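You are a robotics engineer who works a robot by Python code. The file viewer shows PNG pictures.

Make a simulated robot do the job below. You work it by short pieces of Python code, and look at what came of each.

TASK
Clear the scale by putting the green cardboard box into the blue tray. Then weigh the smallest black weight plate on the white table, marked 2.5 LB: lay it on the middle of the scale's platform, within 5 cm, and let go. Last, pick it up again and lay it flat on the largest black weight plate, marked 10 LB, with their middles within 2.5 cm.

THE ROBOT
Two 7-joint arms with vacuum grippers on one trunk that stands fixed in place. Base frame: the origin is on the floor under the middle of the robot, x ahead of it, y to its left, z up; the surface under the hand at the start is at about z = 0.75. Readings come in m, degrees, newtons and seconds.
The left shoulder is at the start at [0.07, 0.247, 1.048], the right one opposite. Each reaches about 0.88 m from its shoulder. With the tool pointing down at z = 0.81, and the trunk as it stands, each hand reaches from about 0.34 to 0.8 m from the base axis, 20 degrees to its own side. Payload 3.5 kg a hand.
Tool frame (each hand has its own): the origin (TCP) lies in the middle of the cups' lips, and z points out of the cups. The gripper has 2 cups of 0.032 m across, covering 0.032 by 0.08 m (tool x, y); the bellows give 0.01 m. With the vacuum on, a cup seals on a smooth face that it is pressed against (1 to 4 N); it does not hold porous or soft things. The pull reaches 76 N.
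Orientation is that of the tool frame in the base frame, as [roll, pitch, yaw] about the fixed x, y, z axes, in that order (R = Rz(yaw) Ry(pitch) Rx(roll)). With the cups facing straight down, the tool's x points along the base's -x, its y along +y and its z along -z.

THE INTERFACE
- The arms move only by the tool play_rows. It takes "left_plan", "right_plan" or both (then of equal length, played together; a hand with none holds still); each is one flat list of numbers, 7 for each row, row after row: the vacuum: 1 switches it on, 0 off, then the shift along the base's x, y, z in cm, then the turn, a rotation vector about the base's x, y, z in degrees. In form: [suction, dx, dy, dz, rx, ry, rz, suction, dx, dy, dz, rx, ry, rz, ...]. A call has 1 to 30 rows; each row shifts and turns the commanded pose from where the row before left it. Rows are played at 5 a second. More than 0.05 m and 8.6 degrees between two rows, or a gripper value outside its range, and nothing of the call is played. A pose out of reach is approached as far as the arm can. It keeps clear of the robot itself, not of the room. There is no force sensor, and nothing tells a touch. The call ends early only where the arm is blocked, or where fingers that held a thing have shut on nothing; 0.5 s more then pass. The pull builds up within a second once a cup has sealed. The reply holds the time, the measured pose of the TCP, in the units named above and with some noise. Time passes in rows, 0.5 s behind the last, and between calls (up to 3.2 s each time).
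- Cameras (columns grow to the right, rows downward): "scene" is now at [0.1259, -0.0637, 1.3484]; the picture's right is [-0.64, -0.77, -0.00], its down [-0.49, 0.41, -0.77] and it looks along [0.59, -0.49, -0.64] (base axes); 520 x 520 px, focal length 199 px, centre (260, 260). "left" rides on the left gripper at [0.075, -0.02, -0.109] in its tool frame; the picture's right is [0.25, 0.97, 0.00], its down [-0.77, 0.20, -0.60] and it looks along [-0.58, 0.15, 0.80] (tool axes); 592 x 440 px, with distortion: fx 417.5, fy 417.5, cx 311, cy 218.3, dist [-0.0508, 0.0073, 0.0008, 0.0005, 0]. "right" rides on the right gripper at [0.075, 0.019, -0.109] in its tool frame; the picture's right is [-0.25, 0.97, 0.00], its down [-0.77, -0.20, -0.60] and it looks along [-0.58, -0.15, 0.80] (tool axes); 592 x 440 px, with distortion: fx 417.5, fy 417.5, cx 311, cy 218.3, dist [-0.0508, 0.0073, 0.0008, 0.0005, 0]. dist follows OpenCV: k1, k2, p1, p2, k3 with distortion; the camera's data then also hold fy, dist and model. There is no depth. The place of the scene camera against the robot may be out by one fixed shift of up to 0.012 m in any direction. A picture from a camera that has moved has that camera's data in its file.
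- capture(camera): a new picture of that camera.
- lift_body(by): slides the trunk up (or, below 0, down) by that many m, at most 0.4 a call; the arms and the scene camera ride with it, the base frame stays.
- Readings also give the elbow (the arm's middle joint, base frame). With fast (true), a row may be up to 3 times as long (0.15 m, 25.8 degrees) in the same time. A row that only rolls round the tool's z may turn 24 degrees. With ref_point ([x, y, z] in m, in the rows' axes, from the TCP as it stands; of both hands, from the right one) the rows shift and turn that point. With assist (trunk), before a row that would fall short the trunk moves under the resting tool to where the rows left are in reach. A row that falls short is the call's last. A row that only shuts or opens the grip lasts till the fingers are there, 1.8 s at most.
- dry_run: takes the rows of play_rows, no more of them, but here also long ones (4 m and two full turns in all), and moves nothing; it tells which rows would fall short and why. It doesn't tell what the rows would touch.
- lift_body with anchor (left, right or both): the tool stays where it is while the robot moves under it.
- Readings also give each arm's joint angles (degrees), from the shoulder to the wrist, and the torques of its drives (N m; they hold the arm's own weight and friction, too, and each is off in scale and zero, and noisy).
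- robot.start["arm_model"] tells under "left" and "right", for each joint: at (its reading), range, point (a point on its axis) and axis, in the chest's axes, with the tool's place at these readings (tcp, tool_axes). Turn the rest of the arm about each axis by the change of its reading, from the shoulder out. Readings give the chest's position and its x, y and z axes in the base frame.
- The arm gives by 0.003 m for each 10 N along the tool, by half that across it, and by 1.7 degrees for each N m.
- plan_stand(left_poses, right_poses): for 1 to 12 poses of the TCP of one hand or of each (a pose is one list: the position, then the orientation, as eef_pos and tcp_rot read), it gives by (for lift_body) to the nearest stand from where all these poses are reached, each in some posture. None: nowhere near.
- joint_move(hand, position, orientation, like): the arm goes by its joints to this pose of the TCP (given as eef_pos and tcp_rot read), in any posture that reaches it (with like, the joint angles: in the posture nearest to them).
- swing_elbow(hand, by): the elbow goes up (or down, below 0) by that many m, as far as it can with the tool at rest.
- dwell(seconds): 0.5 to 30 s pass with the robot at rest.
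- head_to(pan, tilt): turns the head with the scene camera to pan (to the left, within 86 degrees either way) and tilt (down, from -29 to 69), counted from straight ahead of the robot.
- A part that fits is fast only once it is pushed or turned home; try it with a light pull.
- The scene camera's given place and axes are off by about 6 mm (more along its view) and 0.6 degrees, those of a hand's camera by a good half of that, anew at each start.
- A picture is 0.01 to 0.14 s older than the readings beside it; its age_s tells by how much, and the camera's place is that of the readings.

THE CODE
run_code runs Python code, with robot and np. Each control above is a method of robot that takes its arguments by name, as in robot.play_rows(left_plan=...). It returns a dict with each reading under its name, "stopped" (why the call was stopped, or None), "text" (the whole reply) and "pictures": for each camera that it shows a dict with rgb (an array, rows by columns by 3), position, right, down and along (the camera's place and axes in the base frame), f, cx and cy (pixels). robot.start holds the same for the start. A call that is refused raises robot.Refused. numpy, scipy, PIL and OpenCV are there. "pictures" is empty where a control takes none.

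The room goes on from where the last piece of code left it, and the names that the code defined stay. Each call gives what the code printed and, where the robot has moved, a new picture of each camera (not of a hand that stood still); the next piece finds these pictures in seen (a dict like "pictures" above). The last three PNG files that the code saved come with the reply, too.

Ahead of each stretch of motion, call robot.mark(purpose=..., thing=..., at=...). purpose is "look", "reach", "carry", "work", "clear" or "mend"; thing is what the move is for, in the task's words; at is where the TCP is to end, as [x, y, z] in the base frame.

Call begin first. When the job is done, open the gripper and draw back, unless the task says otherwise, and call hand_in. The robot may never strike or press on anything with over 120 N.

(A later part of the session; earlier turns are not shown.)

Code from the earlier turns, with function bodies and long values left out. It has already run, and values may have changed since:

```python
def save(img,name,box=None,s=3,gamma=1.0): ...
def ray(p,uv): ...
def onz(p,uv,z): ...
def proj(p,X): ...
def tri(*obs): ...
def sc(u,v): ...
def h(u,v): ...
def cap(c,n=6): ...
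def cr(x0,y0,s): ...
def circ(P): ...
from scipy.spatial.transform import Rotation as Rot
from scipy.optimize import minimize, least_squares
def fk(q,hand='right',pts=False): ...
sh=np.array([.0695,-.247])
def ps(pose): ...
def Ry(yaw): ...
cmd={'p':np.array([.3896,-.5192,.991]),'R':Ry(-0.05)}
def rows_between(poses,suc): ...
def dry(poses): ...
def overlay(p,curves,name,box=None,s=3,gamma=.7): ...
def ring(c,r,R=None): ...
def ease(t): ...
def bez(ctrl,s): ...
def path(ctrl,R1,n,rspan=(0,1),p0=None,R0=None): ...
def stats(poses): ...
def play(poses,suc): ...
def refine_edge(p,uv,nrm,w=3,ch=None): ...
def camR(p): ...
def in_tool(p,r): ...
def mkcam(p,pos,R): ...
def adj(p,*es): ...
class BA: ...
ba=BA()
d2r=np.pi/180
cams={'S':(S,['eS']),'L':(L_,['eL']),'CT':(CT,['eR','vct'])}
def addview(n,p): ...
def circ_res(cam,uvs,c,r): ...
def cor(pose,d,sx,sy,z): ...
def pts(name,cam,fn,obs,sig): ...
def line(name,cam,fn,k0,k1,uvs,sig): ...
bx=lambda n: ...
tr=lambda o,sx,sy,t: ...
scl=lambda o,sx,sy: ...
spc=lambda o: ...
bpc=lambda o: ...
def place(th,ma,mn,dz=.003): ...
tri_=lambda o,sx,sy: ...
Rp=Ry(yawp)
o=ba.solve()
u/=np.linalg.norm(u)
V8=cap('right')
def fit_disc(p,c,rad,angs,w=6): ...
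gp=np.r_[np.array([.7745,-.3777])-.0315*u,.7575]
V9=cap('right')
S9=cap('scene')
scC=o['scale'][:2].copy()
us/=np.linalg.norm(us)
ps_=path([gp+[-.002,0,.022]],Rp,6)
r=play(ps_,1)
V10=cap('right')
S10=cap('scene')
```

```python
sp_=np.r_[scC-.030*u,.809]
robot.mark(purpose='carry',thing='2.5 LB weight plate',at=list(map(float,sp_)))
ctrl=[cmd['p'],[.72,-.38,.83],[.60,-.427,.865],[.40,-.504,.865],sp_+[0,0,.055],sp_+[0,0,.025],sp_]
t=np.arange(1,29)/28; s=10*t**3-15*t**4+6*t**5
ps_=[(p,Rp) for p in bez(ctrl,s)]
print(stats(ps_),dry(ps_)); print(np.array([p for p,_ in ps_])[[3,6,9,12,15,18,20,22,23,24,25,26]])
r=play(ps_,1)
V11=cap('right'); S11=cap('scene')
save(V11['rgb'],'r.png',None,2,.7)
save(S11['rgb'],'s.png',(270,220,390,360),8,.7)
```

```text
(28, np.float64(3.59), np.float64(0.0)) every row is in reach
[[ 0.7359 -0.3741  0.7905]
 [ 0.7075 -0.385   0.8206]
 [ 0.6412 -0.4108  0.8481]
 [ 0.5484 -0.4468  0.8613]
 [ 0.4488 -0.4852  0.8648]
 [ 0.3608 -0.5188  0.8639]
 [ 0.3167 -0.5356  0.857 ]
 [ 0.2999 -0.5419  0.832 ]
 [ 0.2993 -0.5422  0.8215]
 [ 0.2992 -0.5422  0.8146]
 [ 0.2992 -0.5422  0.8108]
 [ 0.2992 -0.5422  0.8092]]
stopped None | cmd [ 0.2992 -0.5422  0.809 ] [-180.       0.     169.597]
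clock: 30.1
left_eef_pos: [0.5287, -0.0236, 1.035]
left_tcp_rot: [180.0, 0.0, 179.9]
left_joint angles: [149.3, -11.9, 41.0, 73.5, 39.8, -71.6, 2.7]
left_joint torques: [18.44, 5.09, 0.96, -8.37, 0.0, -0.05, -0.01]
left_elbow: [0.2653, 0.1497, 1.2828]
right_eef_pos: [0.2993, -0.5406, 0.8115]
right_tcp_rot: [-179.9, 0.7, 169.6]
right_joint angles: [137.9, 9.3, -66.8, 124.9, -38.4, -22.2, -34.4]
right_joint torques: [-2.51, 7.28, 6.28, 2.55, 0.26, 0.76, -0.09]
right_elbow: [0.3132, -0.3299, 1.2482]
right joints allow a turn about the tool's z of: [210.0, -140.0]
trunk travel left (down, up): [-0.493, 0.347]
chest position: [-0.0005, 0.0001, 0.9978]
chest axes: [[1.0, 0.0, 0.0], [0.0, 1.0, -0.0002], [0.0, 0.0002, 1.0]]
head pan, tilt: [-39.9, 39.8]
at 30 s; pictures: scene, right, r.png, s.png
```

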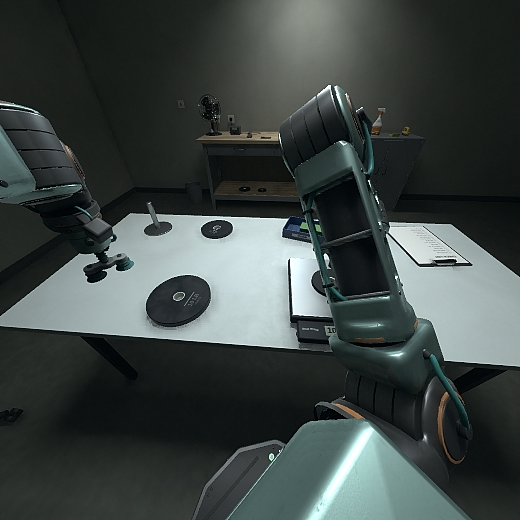

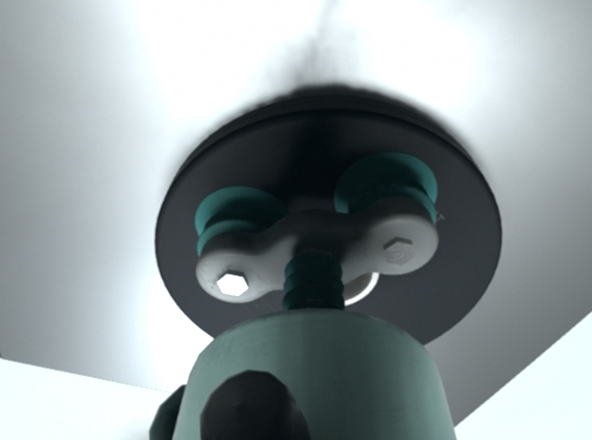

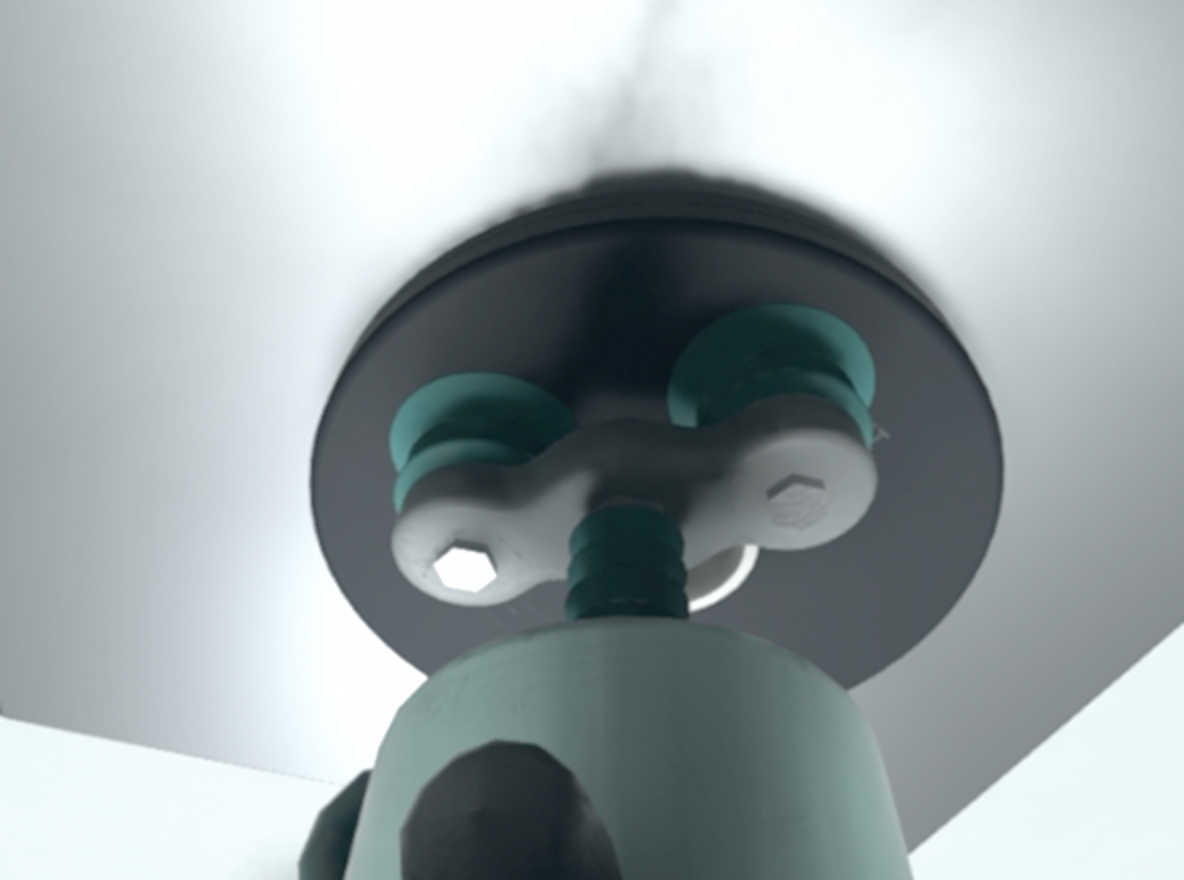

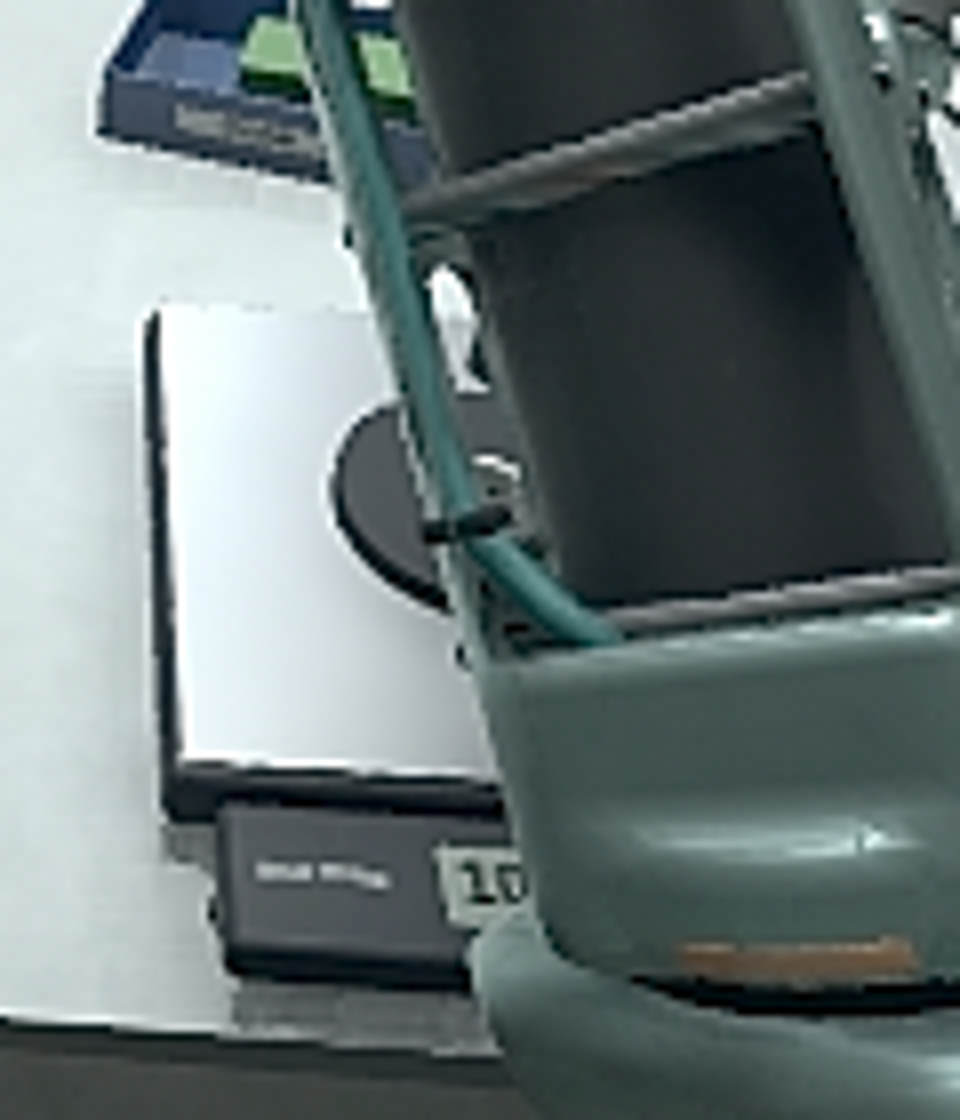

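```python
up=sp_+[0,0,.065]
robot.mark(purpose='clear',thing='2.5 LB weight plate',at=list(map(float,up)))
ps_=[(sp_,Rp)]*4+path([up],Rp,6)+[(up,Rp)]*9
r=play(ps_,0)
V12=cap('right'); S12=cap('scene')
c12=np.r_[scC,.8105]
overlay(adj(V12,o['eR']),[ring(c12,o['sp'][3]),ring(c12,o['sp'][4]),[scl(o,*k) for k in ((1,.3),(1,-1),(-.3,-1),(1,-1))]],'r.png',None,2,.7)
save(S12['rgb'],'s.png',(270,220,390,360),8,.7)
print(fit_disc(V12,c12,.0638,np.arange(70,290,15)),scC)
```

```text
stopped None | cmd [ 0.2992 -0.5422  0.874 ] [-180.       0.     169.597]
clock: 34.5
left_eef_pos: [0.5288, -0.024, 1.035]
left_tcp_rot: [180.0, 0.0, 179.9]
left_joint angles: [149.3, -11.9, 41.0, 73.5, 39.8, -71.7, 2.7]
left_joint torques: [18.6, 5.18, 1.11, -8.23, -0.04, 0.0, -0.02]
left_elbow: [0.2653, 0.1497, 1.2828]
right_eef_pos: [0.2991, -0.5417, 0.8734]
right_tcp_rot: [179.8, 0.0, 169.7]
right_joint angles: [144.6, 4.4, -71.1, 123.5, -39.2, -32.8, -33.5]
right_joint torques: [10.4, -5.99, -3.99, -4.45, 0.03, -0.01, -0.01]
right_elbow: [0.2828, -0.303, 1.2784]
right joints allow a turn about the tool's z of: [210.0, -140.0]
trunk travel left (down, up): [-0.493, 0.347]
chest position: [-0.0004, -0.0003, 0.9977]
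chest axes: [[1.0, 0.0, -0.0001], [0.0, 1.0, 0.0002], [0.0001, -0.0002, 1.0]]
head pan, tilt: [-39.9, 39.8]
(array([ 0.3274, -0.5458]), array([-0.0005, -0.0004, -0.0001,  0.0002,  0.0001,  0.0003,  0.0002,  0.    ,  0.001 , -0.0004, -0.0011, -0.0014, -0.0015,  0.0009,  0.0021])) [ 0.3287 -0.5477]
at 35 s; pictures: scene, right, r.png, s.png
```

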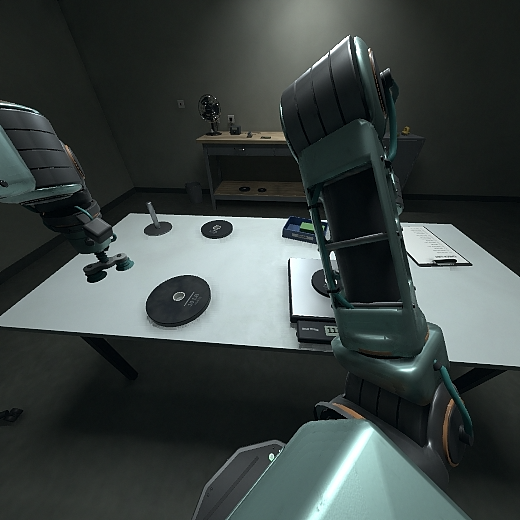

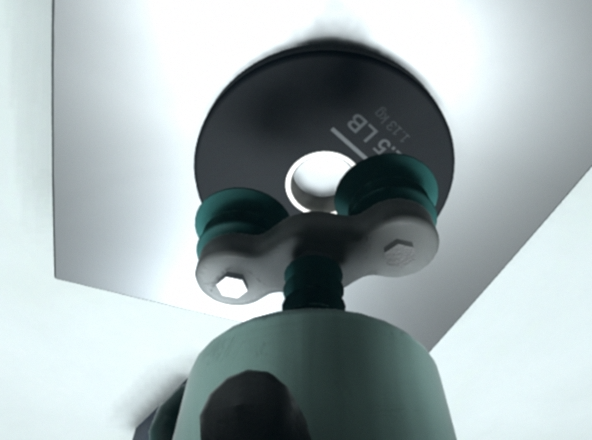

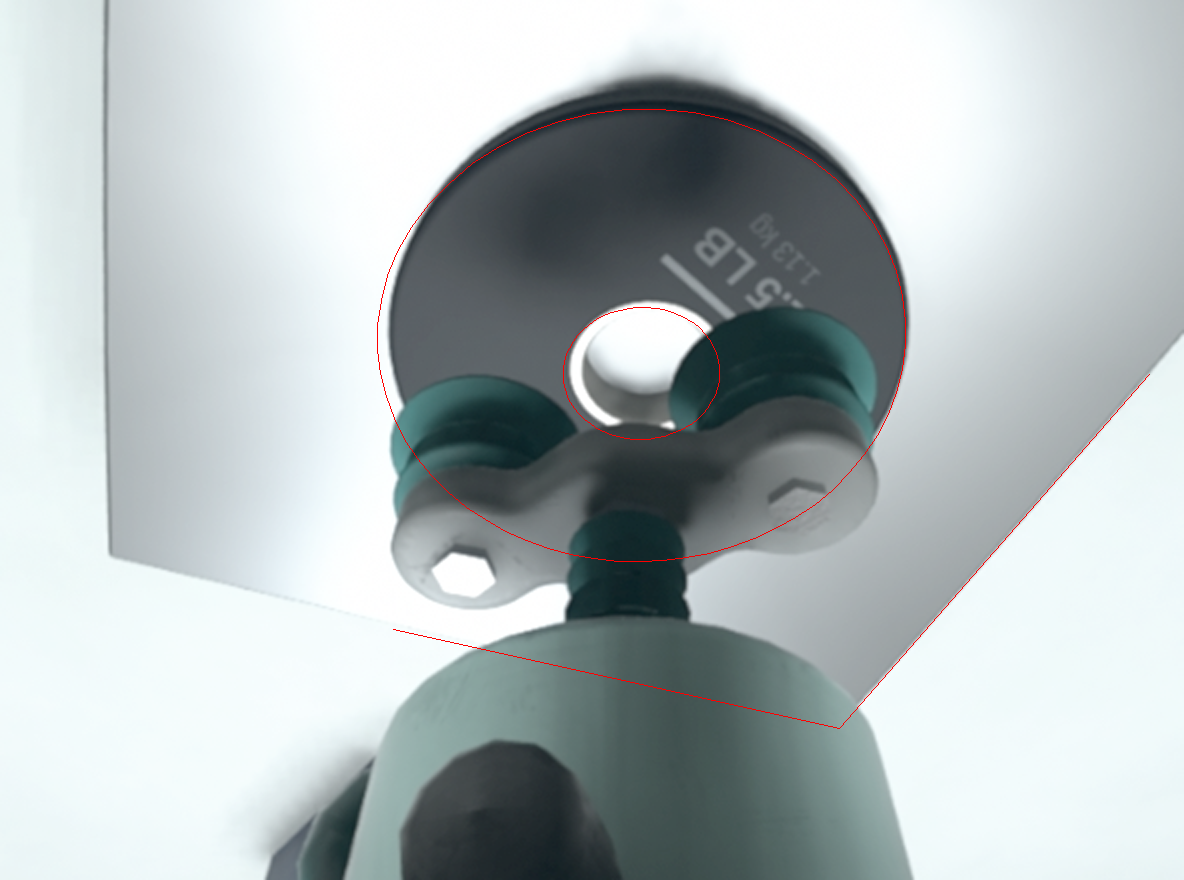

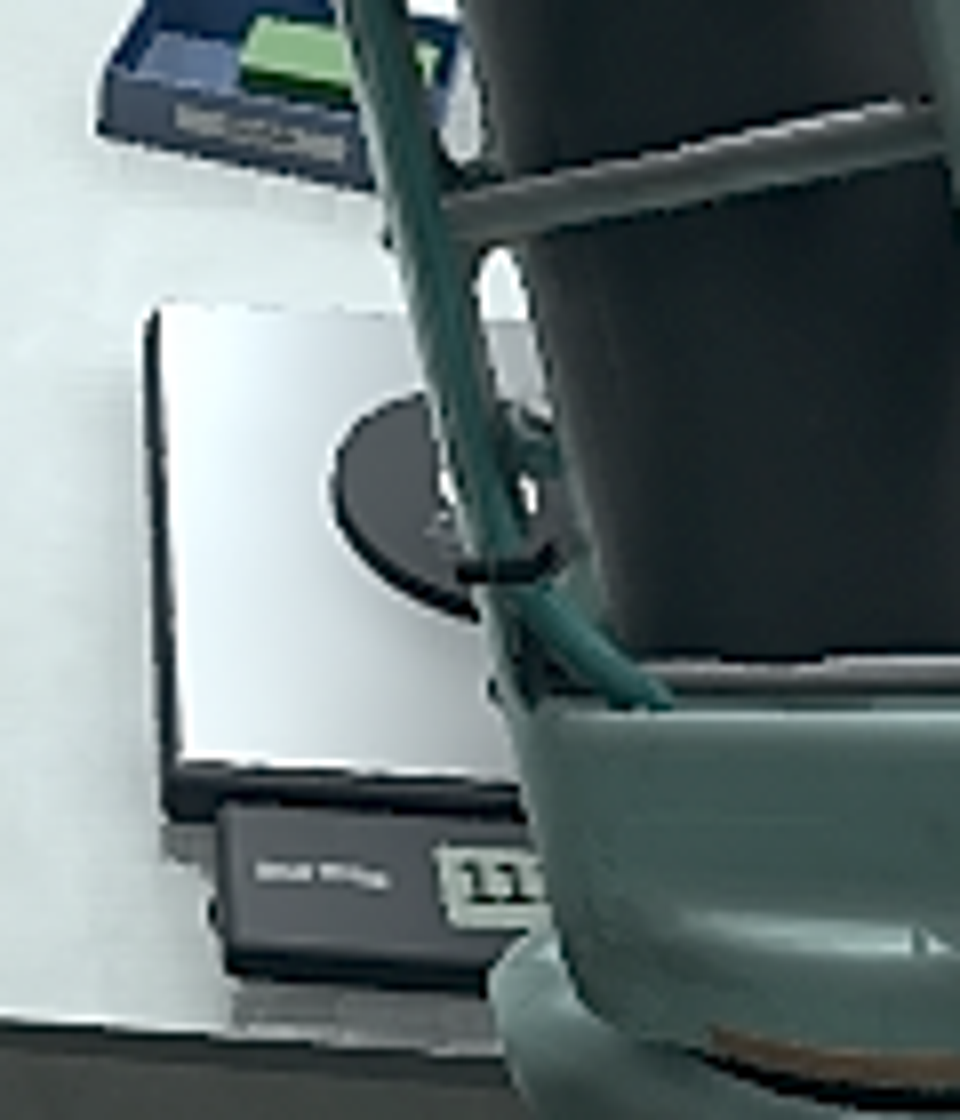

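```python
g2=np.array([.2985,-.5415,.8060])
robot.mark(purpose='reach',thing='2.5 LB weight plate',at=list(map(float,g2)))
ps_=path([g2],Rp,8); ps_+=[ps_[-1]]*3
r=play(ps_,[0]*7+[1]*4)
V13=cap('right'); S13=cap('scene'); L13=cap('left')
save(V13['rgb'],'r.png',None,2,.6)
c13,res=fit_disc(V13,np.r_[.3278,-.546,.810],.0638,np.arange(70,290,15)); print(c13,res,c13-np.array(r['right_eef_pos'][:2]))
save(L13['rgb'],'l.png',(50,0,310,220),5,.5); save(S13['rgb'],'s.png',(135,260,225,340),12,.6)
```

```text
stopped None | cmd [ 0.2985 -0.5415  0.806 ] [-180.       0.     169.597]
clock: 36.8
left_eef_pos: [0.5284, -0.0236, 1.0352]
left_tcp_rot: [180.0, 0.0, 179.9]
left_joint angles: [149.3, -11.9, 41.0, 73.5, 39.8, -71.7, 2.7]
left_joint torques: [18.74, 5.11, 0.98, -8.26, 0.02, -0.03, 0.0]
left_elbow: [0.2653, 0.1497, 1.2828]
right_eef_pos: [0.2995, -0.5405, 0.8048]
right_tcp_rot: [179.8, 0.0, 169.7]
right_joint angles: [137.6, 10.3, -65.5, 124.5, -37.3, -22.0, -34.3]
right_joint torques: [-2.97, 7.77, 7.81, 3.22, -0.32, 1.3, -0.04]
right_elbow: [0.3146, -0.3389, 1.2436]
right joints allow a turn about the tool's z of: [210.0, -140.0]
trunk travel left (down, up): [-0.493, 0.347]
chest position: [-0.0008, 0.0002, 0.9977]
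chest axes: [[1.0, -0.0002, 0.0003], [0.0002, 1.0, -0.0003], [-0.0003, 0.0003, 1.0]]
head pan, tilt: [-39.9, 39.8]
[ 0.3281 -0.5461] [-0.0015 -0.0013 -0.001   0.0003 -0.0004 -0.0002 -0.     -0.      0.0019  0.0004 -0.0005 -0.0006 -0.0007 -0.0007 -0.0007] [ 0.0286 -0.0056]
at 37 s; pictures: scene, right, r.png, l.png, s.png
```

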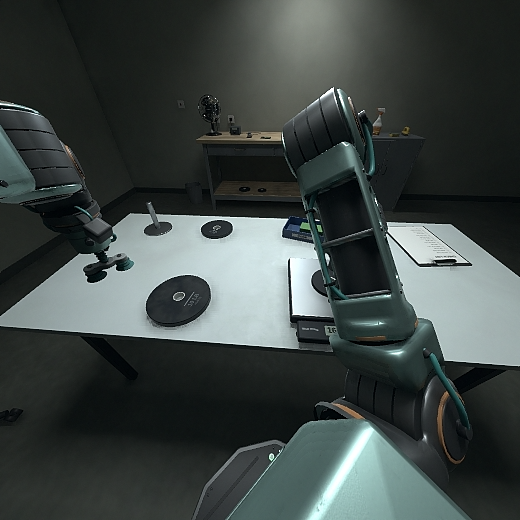

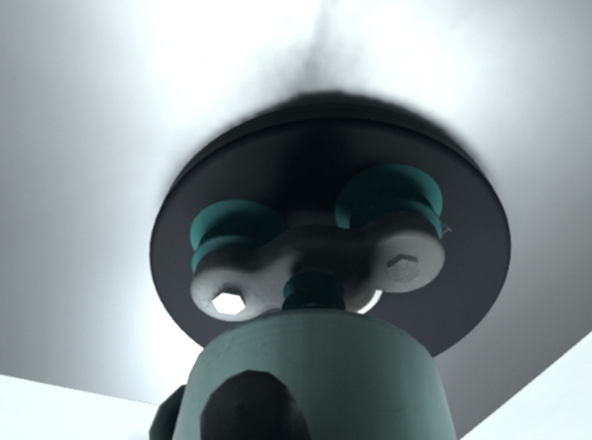

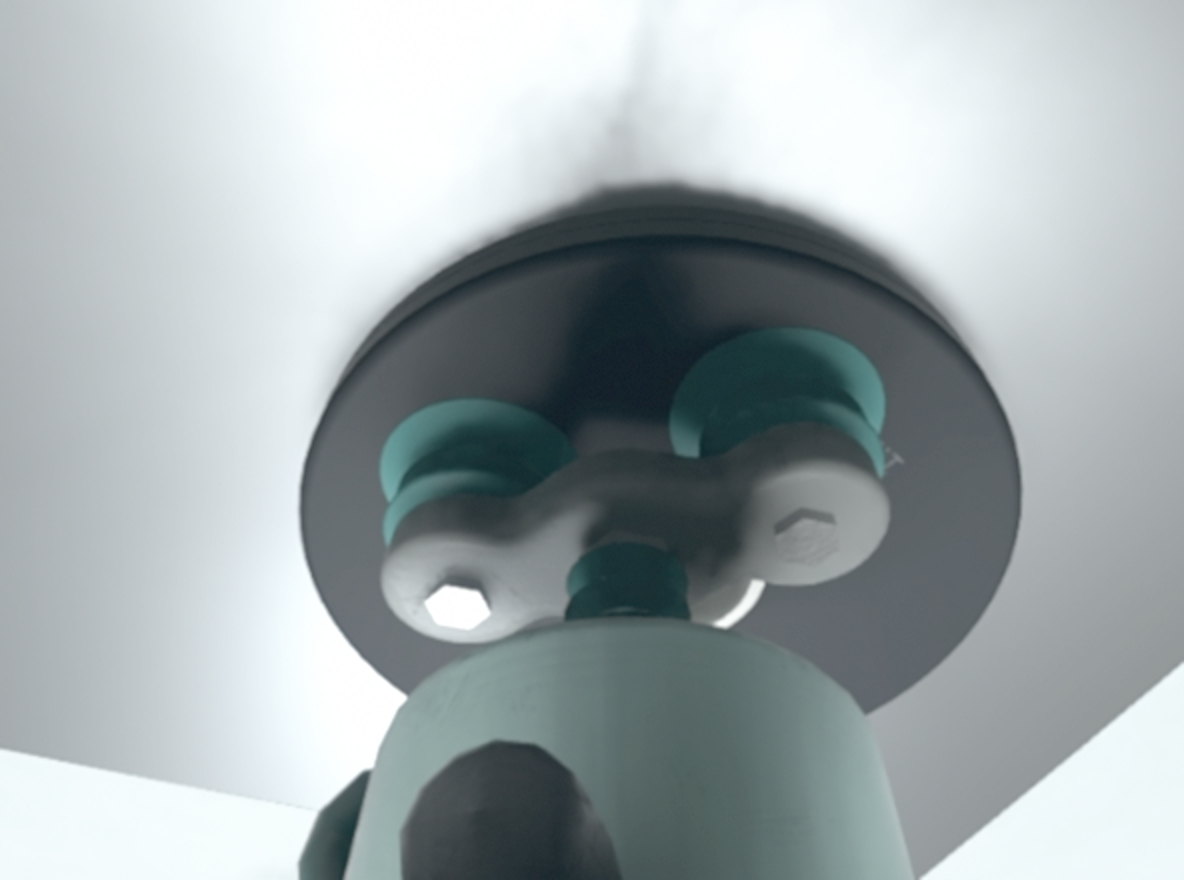

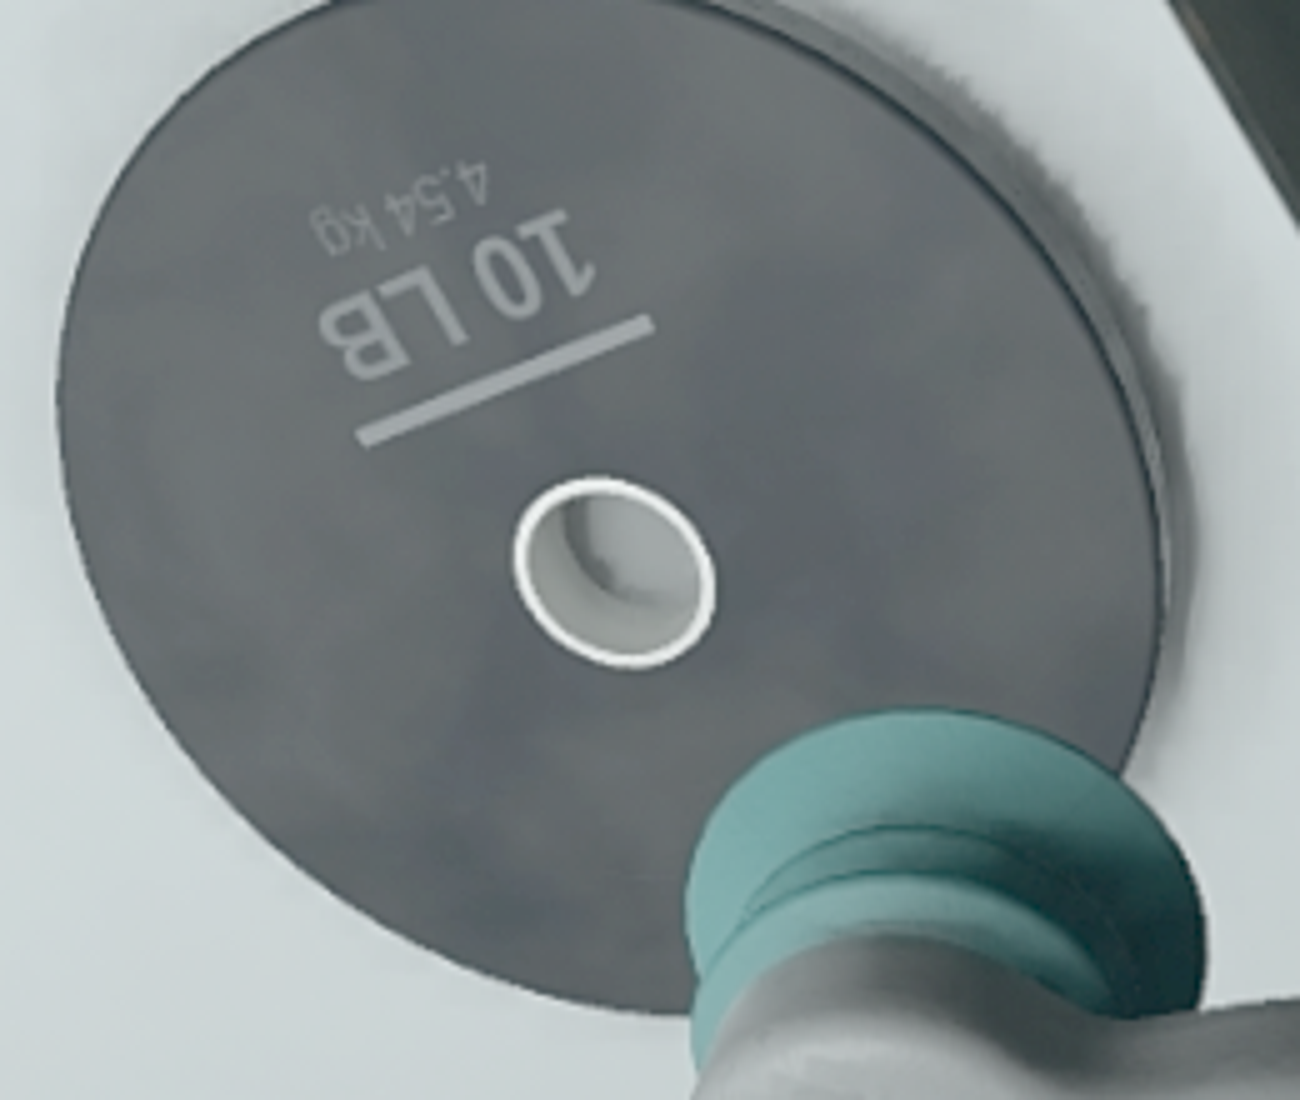

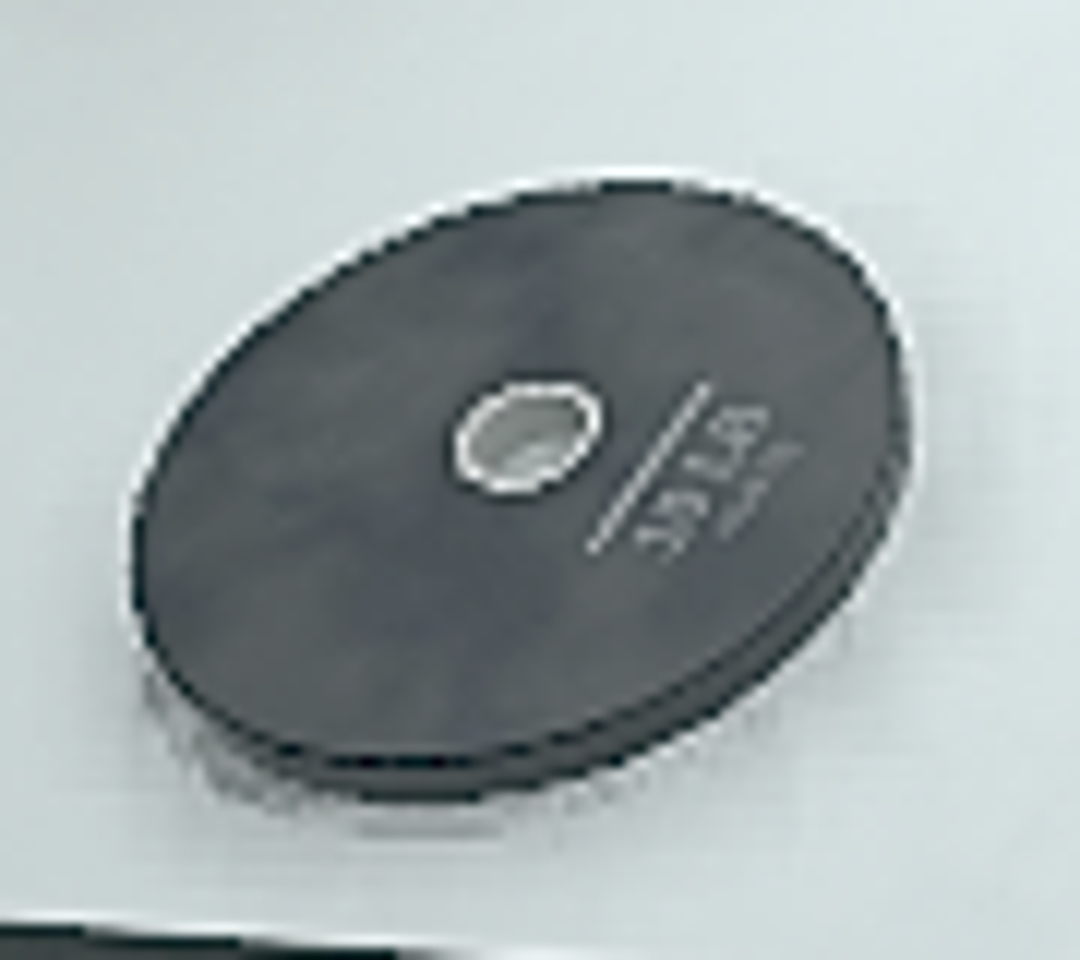

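```python
l5=cr(50,0,5); s12=cr(135,260,12)
ba.par('vL13',[0]*6,[.001]*3+[.12*d2r]*3); cams['L13']=(L13,['eL','vL13']); cams['S13']=(S13,['eS'])
ba.par('rin',.016,.002)
ba.F.append(('bpL13',lambda o:np.r_[circ_res(o['cam']['L13'],[l5(*x) for x in [(320,3),(170,110),(75,280),(57,420),(100,620),(230,815),(420,950),(660,1015),(1125,765),(1163,600),(1110,360),(940,130),(720,5)]],bpc(o),o['bp'][3]),
 circ_res(o['cam']['L13'],[l5(*x) for x in [(512,550),(540,493),(600,475),(680,510),(716,590),(690,650),(630,670),(550,635)]],bpc(o),o['bp'][4]),
 circ_res(o['cam']['L13'],[l5(*x) for x in [(528,555),(600,492),(700,590),(630,655)]],bpc(o),o['rin'][0]),
 circ_res(o['cam']['L13'],[l5(*x) for x in [(564,515),(580,562),(618,597)]],bpc(o)-[0,0,o['bp'][2]],o['rin'][0])]/.6))
ba.F.append(('bpS13',lambda o:np.r_[circ_res(o['cam']['S13'],[s12(*x) for x in [(130,550),(200,385),(400,235),(630,180),(830,240),(400,765),(700,672),(830,545)]],bpc(o),o['bp'][3]),
 circ_res(o['cam']['S13'],[s12(*x) for x in [(410,802),(600,772),(735,703),(850,585)]],bpc(o)-[0,0,o['bp'][2]],o['bp'][3])]/.5))
pts('bpS13c','S13',bpc,[((),s12(528,437))],.5)
o=ba.solve()
off=np.array([.0292,-.0052])
zrest=.8095-o['zs'][0]+bpc(o)[2]
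fin=np.r_[bpc(o)[:2]-off,zrest]; print(fin)
hv=fin+[0,0,.03]
ctrl=[cmd['p'],cmd['p']+[0,0,.025],cmd['p']+[.01,.013,.055],[.45,-.34,.865],fin+[-.03,-.04,.075],fin+[0,0,.055],hv]
t=np.arange(1,27)/26; s=10*t**3-15*t**4+6*t**5
ps_=[(p,Rp) for p in bez(ctrl,s)]
print(stats(ps_),dry(ps_+[(fin,Rp),(fin+[0,-.05,.1],Rp)]))
```

```text
eR [-0.0005 -0.0016 -0.0036  0.0015  0.0013 -0.0018] +- [0.0006 0.0007 0.0007 0.0023 0.0023 0.0015]
eL [-0.0007 -0.0004  0.0023  0.0043  0.0006  0.0004] +- [0.0022 0.0023 0.0023 0.0043 0.0042 0.0049]
eS [ 0.0009 -0.0023 -0.0002 -0.009   0.0016  0.0073] +- [0.003  0.0027 0.0026 0.0031 0.0032 0.0032]
cup [ 0.0163 -0.0008] +- [0.0001 0.0007]
zt [0.7505] +- [0.0013]
zs [0.7968] +- [0.001]
boxd [0.1081 0.0583 0.054 ] +- [0.0007 0.0004 0.0006]
box0 [ 0.3616 -0.5705 -0.0373] +- [0.0008 0.0009 0.0074]
box1 [ 0.3014 -0.5632 -0.0357] +- [0.0008 0.0009 0.0039]
tray [ 0.6337 -0.7882  0.4861  0.1974  0.1388  0.0484] +- [0.001  0.0013 0.004  0.001  0.0011 0.0006]
scale [ 0.3286 -0.5478  0.7873  0.2652  0.2654] +- [0.0009 0.0008 0.0029 0.0016 0.0016]
sp [ 0.7749 -0.3772  0.0106  0.0643  0.0193] +- [0.0014 0.001  0.0008 0.0004 0.0002]
bp [ 0.6394 -0.1331  0.0213  0.1033  0.0194] +- [0.0025 0.0018 0.0009 0.0007 0.0003]
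box2 [ 0.2779 -0.5605 -0.0354] +- [0.0009 0.001  0.0041]
wall [0.0028 0.0035] +- [0.0005 0.0008]
rin [0.0161] +- [0.0003]
{'cups': 0.24, 'b0S': 0.73, 'b1S': 0.58, 'b0R': 0.47, 'b0Rl': 0.11, 'b1R': 0.57, 'trS': 0.53, 'trR0': 0.67, 'trR1': 0.26, 'scS': 0.74, 'scS1': 0.3, 'scS2': 0.25, 'scR0': 0.19, 'scR0a': 0.57, 'scR0b': 0.52, 'scR1a': 0.4, 'scR1b': 0.21, 'spS': 0.6, 'bpS': 0.1, 'bpL': 0.4, 'spR': 1.24, 'b2R': 0.35, 'trS2': 0.66, 'scR2a': 0.47, 'scR2b': 0.31, 'touchbox': 1.03, 'scR3': 0.26, 'trR4': 0.57, 'trR4a': 0.21, 'trR4b': 0.11, 'trR4c': 0.08, 'trR4i': 0.23, 'trR4j': 0.45, 'trR4k': 0.73, 'trR0i': 0.31, 'trR6': 0.53, 'spR7': 0.7, 'bpL13': 0.89, 'bpS13': 0.53, 'bpS13c': 0.21}
[ 0.6102 -0.1279  0.7845]
(26, np.float64(4.06), np.float64(0.0)) every row is in reach
at 37 s; pictures: scene
```

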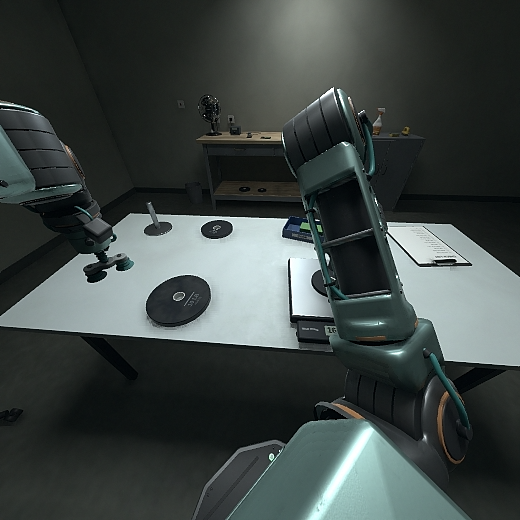

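```python
chest=np.array([-.0004,-.0003,.9977])
def track(q,poses):
    q=np.array(q,float); out=[]
    for p,R in poses:
        for it in range(12):
            T,RR=fk(q); e=np.r_[p-chest-T,(R*Rot.from_matrix(RR).inv()).as_rotvec()]
            J=np.zeros((6,7))
            for i in range(7):
                q2=q.copy();q2[i]+=.01;T2,R2_=fk(q2);J[:,i]=np.r_[T2-T,(Rot.from_matrix(R2_)*Rot.from_matrix(RR).inv()).as_rotvec()]/.01
            q+=.4*np.linalg.pinv(J)@e
        out.append(q.copy())
    return out
pa=[(p,Rp) for p in bez([[.7415,-.372,.7795],[.72,-.38,.83],[.60,-.427,.865],[.40,-.504,.865],sp_+[0,0,.055],sp_+[0,0,.025],sp_],np.linspace(0,1,30))]
print('check',track([98.8,11.6,-7.1,22.8,-20.9,-75.3,18.2],pa)[-1],'was [137.9, 9.3, -66.8, 124.9, -38.4, -22.2, -34.4]')
Q=track(r['right_joint angles'],ps_+[(fin,Rp)])
def segd(a,b,x): t=np.clip((x-a)@(b-a)/((b-a)@(b-a)),0,1); return np.linalg.norm(a+t*(b-a)-x)
for q in Q[14::2]:
    P=fk(q,pts=True)[2]+chest
    print(P[3],P[5],[round(segd(P[3],P[5],np.array(x)),3) for x in ([.529,-.048,1.045],[.529,-.024,1.11],[.454,-.046,1.145],[.455,-.02,1.25])])
```

```text
check [138.5716  10.1454 -65.3746 124.4799 -36.2956 -22.6248 -34.505 ] was [137.9, 9.3, -66.8, 124.9, -38.4, -22.2, -34.4]
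[ 0.2956 -0.1338  1.2522] [ 0.4998 -0.2743  1.0522] [np.float64(0.215), np.float64(0.225), np.float64(0.165), np.float64(0.189)]
[ 0.305  -0.1234  1.2385] [ 0.5435 -0.2163  1.0489] [np.float64(0.159), np.float64(0.174), np.float64(0.127), np.float64(0.166)]
[ 0.3194 -0.1206  1.2219] [ 0.5788 -0.1696  1.0422] [np.float64(0.117), np.float64(0.134), np.float64(0.098), np.float64(0.152)]
[ 0.3341 -0.1197  1.2037] [ 0.6021 -0.1387  1.0292] [np.float64(0.09), np.float64(0.112), np.float64(0.083), np.float64(0.148)]
[ 0.3431 -0.1176  1.1903] [ 0.6098 -0.1285  1.0117] [np.float64(0.079), np.float64(0.107), np.float64(0.079), np.float64(0.15)]
[ 0.3453 -0.1167  1.1864] [ 0.6102 -0.1279  1.0048] [np.float64(0.078), np.float64(0.107), np.float64(0.079), np.float64(0.151)]
[ 0.3542 -0.1132  1.17  ] [ 0.6102 -0.1279  0.9745] [np.float64(0.075), np.float64(0.113), np.float64(0.082), np.float64(0.157)]
at 37 s; pictures: none, as the robot has not moved
```

```python
robot.mark(purpose='carry',thing='2.5 LB weight plate',at=list(map(float,fin)))
r=play(path([g2+[.001,.001,.024]],Rp,6),1)
V14=cap('right'); S14=cap('scene')
save(V14['rgb'],'r.png',None,2,.6); save(S14['rgb'],'s.png',(270,220,390,360),8,.7)
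```

```text
stopped None | cmd [ 0.2995 -0.5405  0.83  ] [-180.       0.     169.597]
clock: 38.5
left_eef_pos: [0.5293, -0.0253, 1.0346]
left_tcp_rot: [179.9, -0.1, 179.9]
left_joint angles: [149.3, -11.9, 41.0, 73.4, 39.8, -71.7, 2.7]
left_joint torques: [18.36, 5.55, 0.95, -8.0, 0.02, -0.01, -0.01]
left_elbow: [0.2678, 0.1542, 1.2832]
right_eef_pos: [0.2991, -0.5406, 0.8299]
right_tcp_rot: [-180.0, -0.2, 169.6]
right_joint angles: [140.3, 7.7, -67.3, 124.8, -37.4, -25.7, -34.1]
right_joint torques: [0.4, 5.54, 4.21, 1.1, 0.14, 1.61, -0.24]
right_elbow: [0.3028, -0.3245, 1.2612]
right joints allow a turn about the tool's z of: [210.0, -140.0]
trunk travel left (down, up): [-0.493, 0.347]
chest position: [0.0003, -0.0002, 0.9958]
chest axes: [[1.0, 0.0, -0.0008], [0.0, 1.0, 0.0008], [0.0008, -0.0008, 1.0]]
head pan, tilt: [-39.9, 39.8]
at 38 s; pictures: scene, right, r.png, s.png
```

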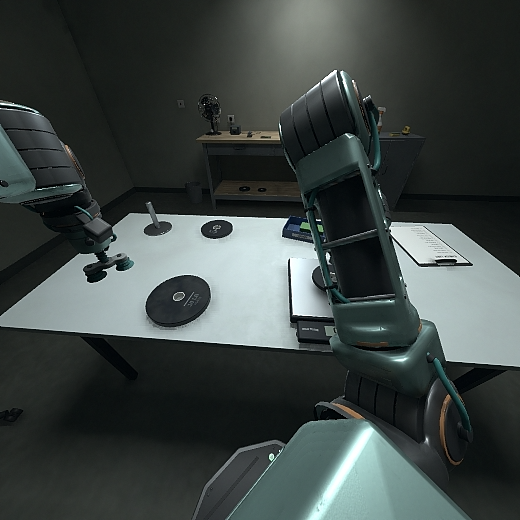

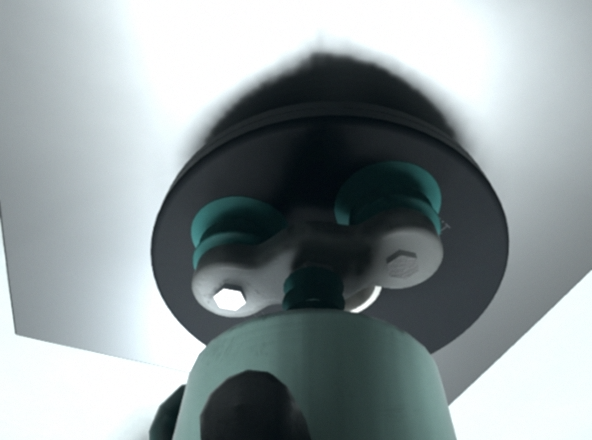

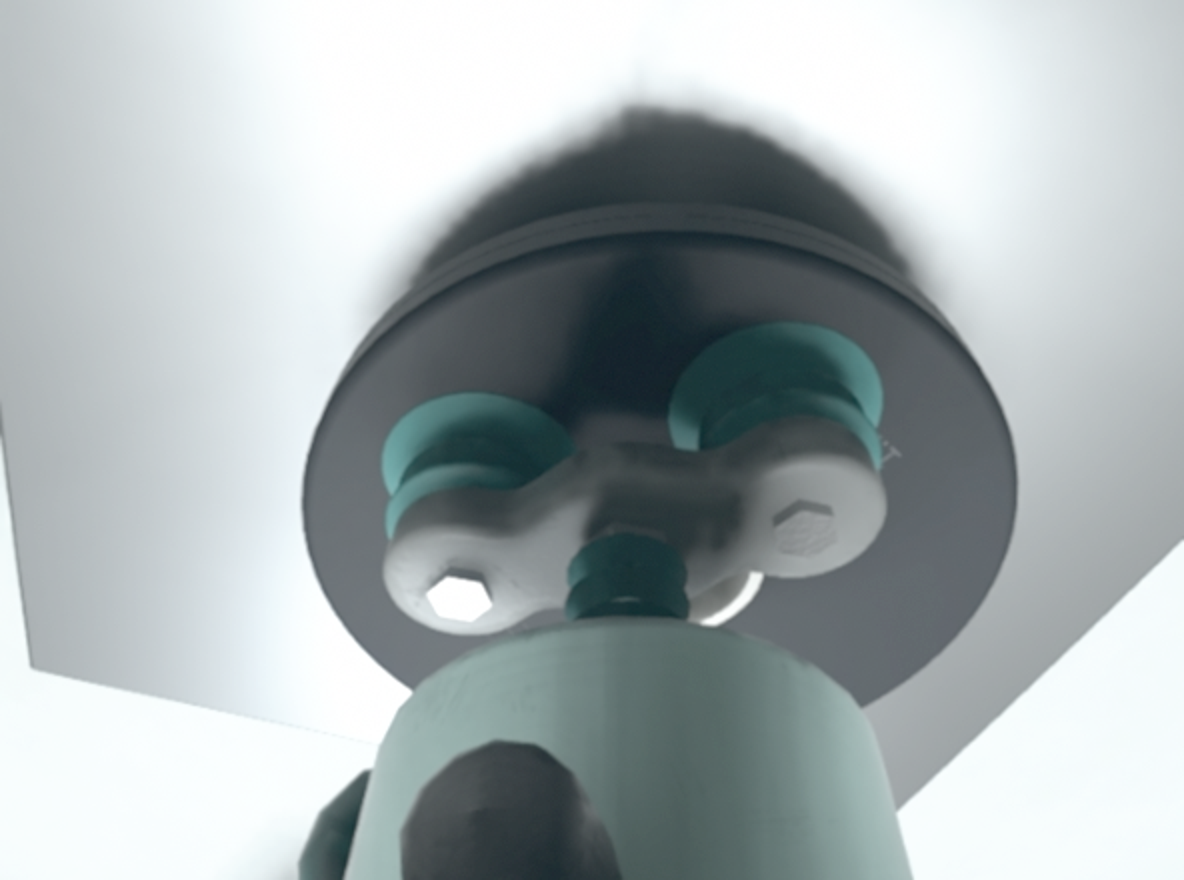

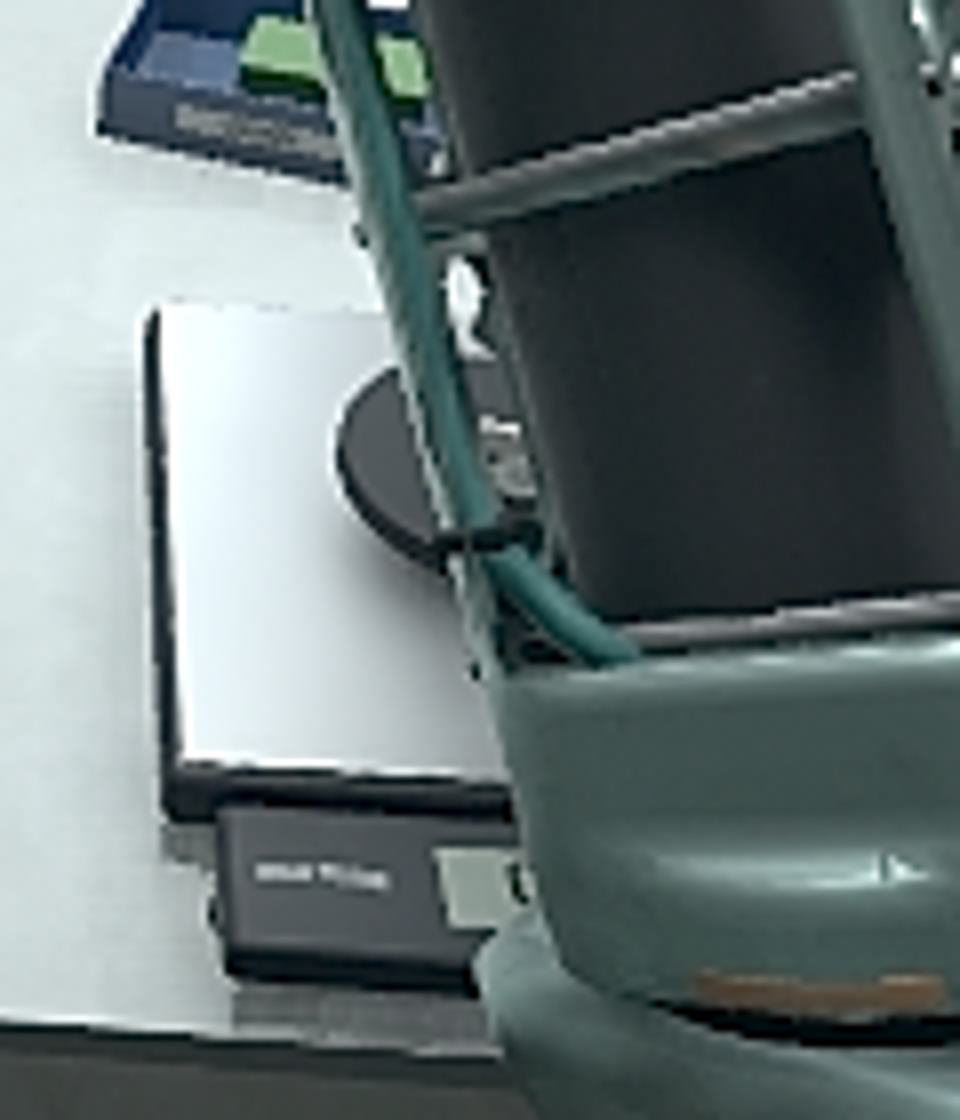

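```python
hv=fin+[0,0,.018]
ctrl=[cmd['p'],cmd['p']+[.015,.02,.022],[.45,-.34,.858],fin+[-.035,-.047,.06],fin+[0,0,.045],hv]
n=25; t=np.arange(1,n+1)/n; s=10*t**3-15*t**4+6*t**5
ps_=[(p,Rp) for p in bez(ctrl,s)]
ly=np.diff(np.r_[0,9*ease(np.clip(np.arange(1,n+1)/12,0,1))])
lp=[v for y in ly for v in (0,0,float(y),0,0,0,0)]
rp=rows_between(ps_,1)
tx=robot.dry_run(right_plan=rp,left_plan=lp)['text']; print(stats(ps_),tx)
if 'every row' in tx:
    robot.mark(purpose='carry',thing='2.5 LB weight plate',at=list(map(float,fin)))
    r=robot.play_rows(right_plan=rp,left_plan=lp); cmd['p']=np.array(ps_[-1][0]); print(r['stopped'],r['text'])
    V15=cap('right'); S15=cap('scene')
    overlay(adj(V15,o['eR']),[ring(bpc(o),o['bp'][3])],'r.png',None,2,.55); save(S15['rgb'],'s.png',(125,240,235,340),10,.6)
    print('big',fit_disc(V15,bpc(o),o['bp'][3],[50,60,70,80,90,100,240,250,260,270,280,290],w=10))
    print('small',fit_disc(V15,np.r_[np.array(r['right_eef_pos'][:2])+off,r['right_eef_pos'][2]+.002],.0638,np.arange(70,290,15)))
```

```text
(25, np.float64(4.03), np.float64(0.0)) every row is in reach
None clock: 44.5
left_eef_pos: [0.5272, 0.0656, 1.0367]
left_tcp_rot: [180.0, 0.0, 179.9]
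left_joint angles: [153.3, -2.2, 36.5, 84.7, 38.8, -67.6, -2.6]
left_joint torques: [18.52, 3.2, 1.57, -7.83, 0.04, 0.04, 0.01]
left_elbow: [0.2524, 0.2158, 1.303]
right_eef_pos: [0.6094, -0.1258, 0.8026]
right_tcp_rot: [-180.0, -0.2, 169.6]
right_joint angles: [131.2, -14.5, -0.6, 84.4, -14.2, -45.2, 31.2]
right_joint torques: [-9.1, 1.96, -2.5, 6.64, 1.6, 0.4, -0.27]
right_elbow: [0.3482, -0.1574, 1.2015]
left joints allow a turn about the tool's z of: [210.0, -200.0]
right joints allow a turn about the tool's z of: [190.0, -30.0]
trunk travel left (down, up): [-0.493, 0.347]
chest position: [0.0006, -0.0002, 0.9971]
chest axes: [[1.0, 0.0, -0.0009], [0.0, 1.0, 0.0001], [0.0009, -0.0001, 1.0]]
head pan, tilt: [-39.9, 39.8]
big (array([ 0.6363, -0.1323]), array([-0.0001, -0.0002, -0.0005, -0.0007, -0.0009, -0.001 , -0.0013, -0.001 , -0.0008, -0.0005, -0.0003, -0.    ]))
small (array([ 0.6377, -0.131 ]), array([-0.0011, -0.0011, -0.0019, -0.0001,  0.0006,  0.0006, -0.0006, -0.0004, -0.0001,  0.0009,  0.0002, -0.0012, -0.0025, -0.0001, -0.0006]))
at 45 s; pictures: scene, right, left, r.png, s.png
```

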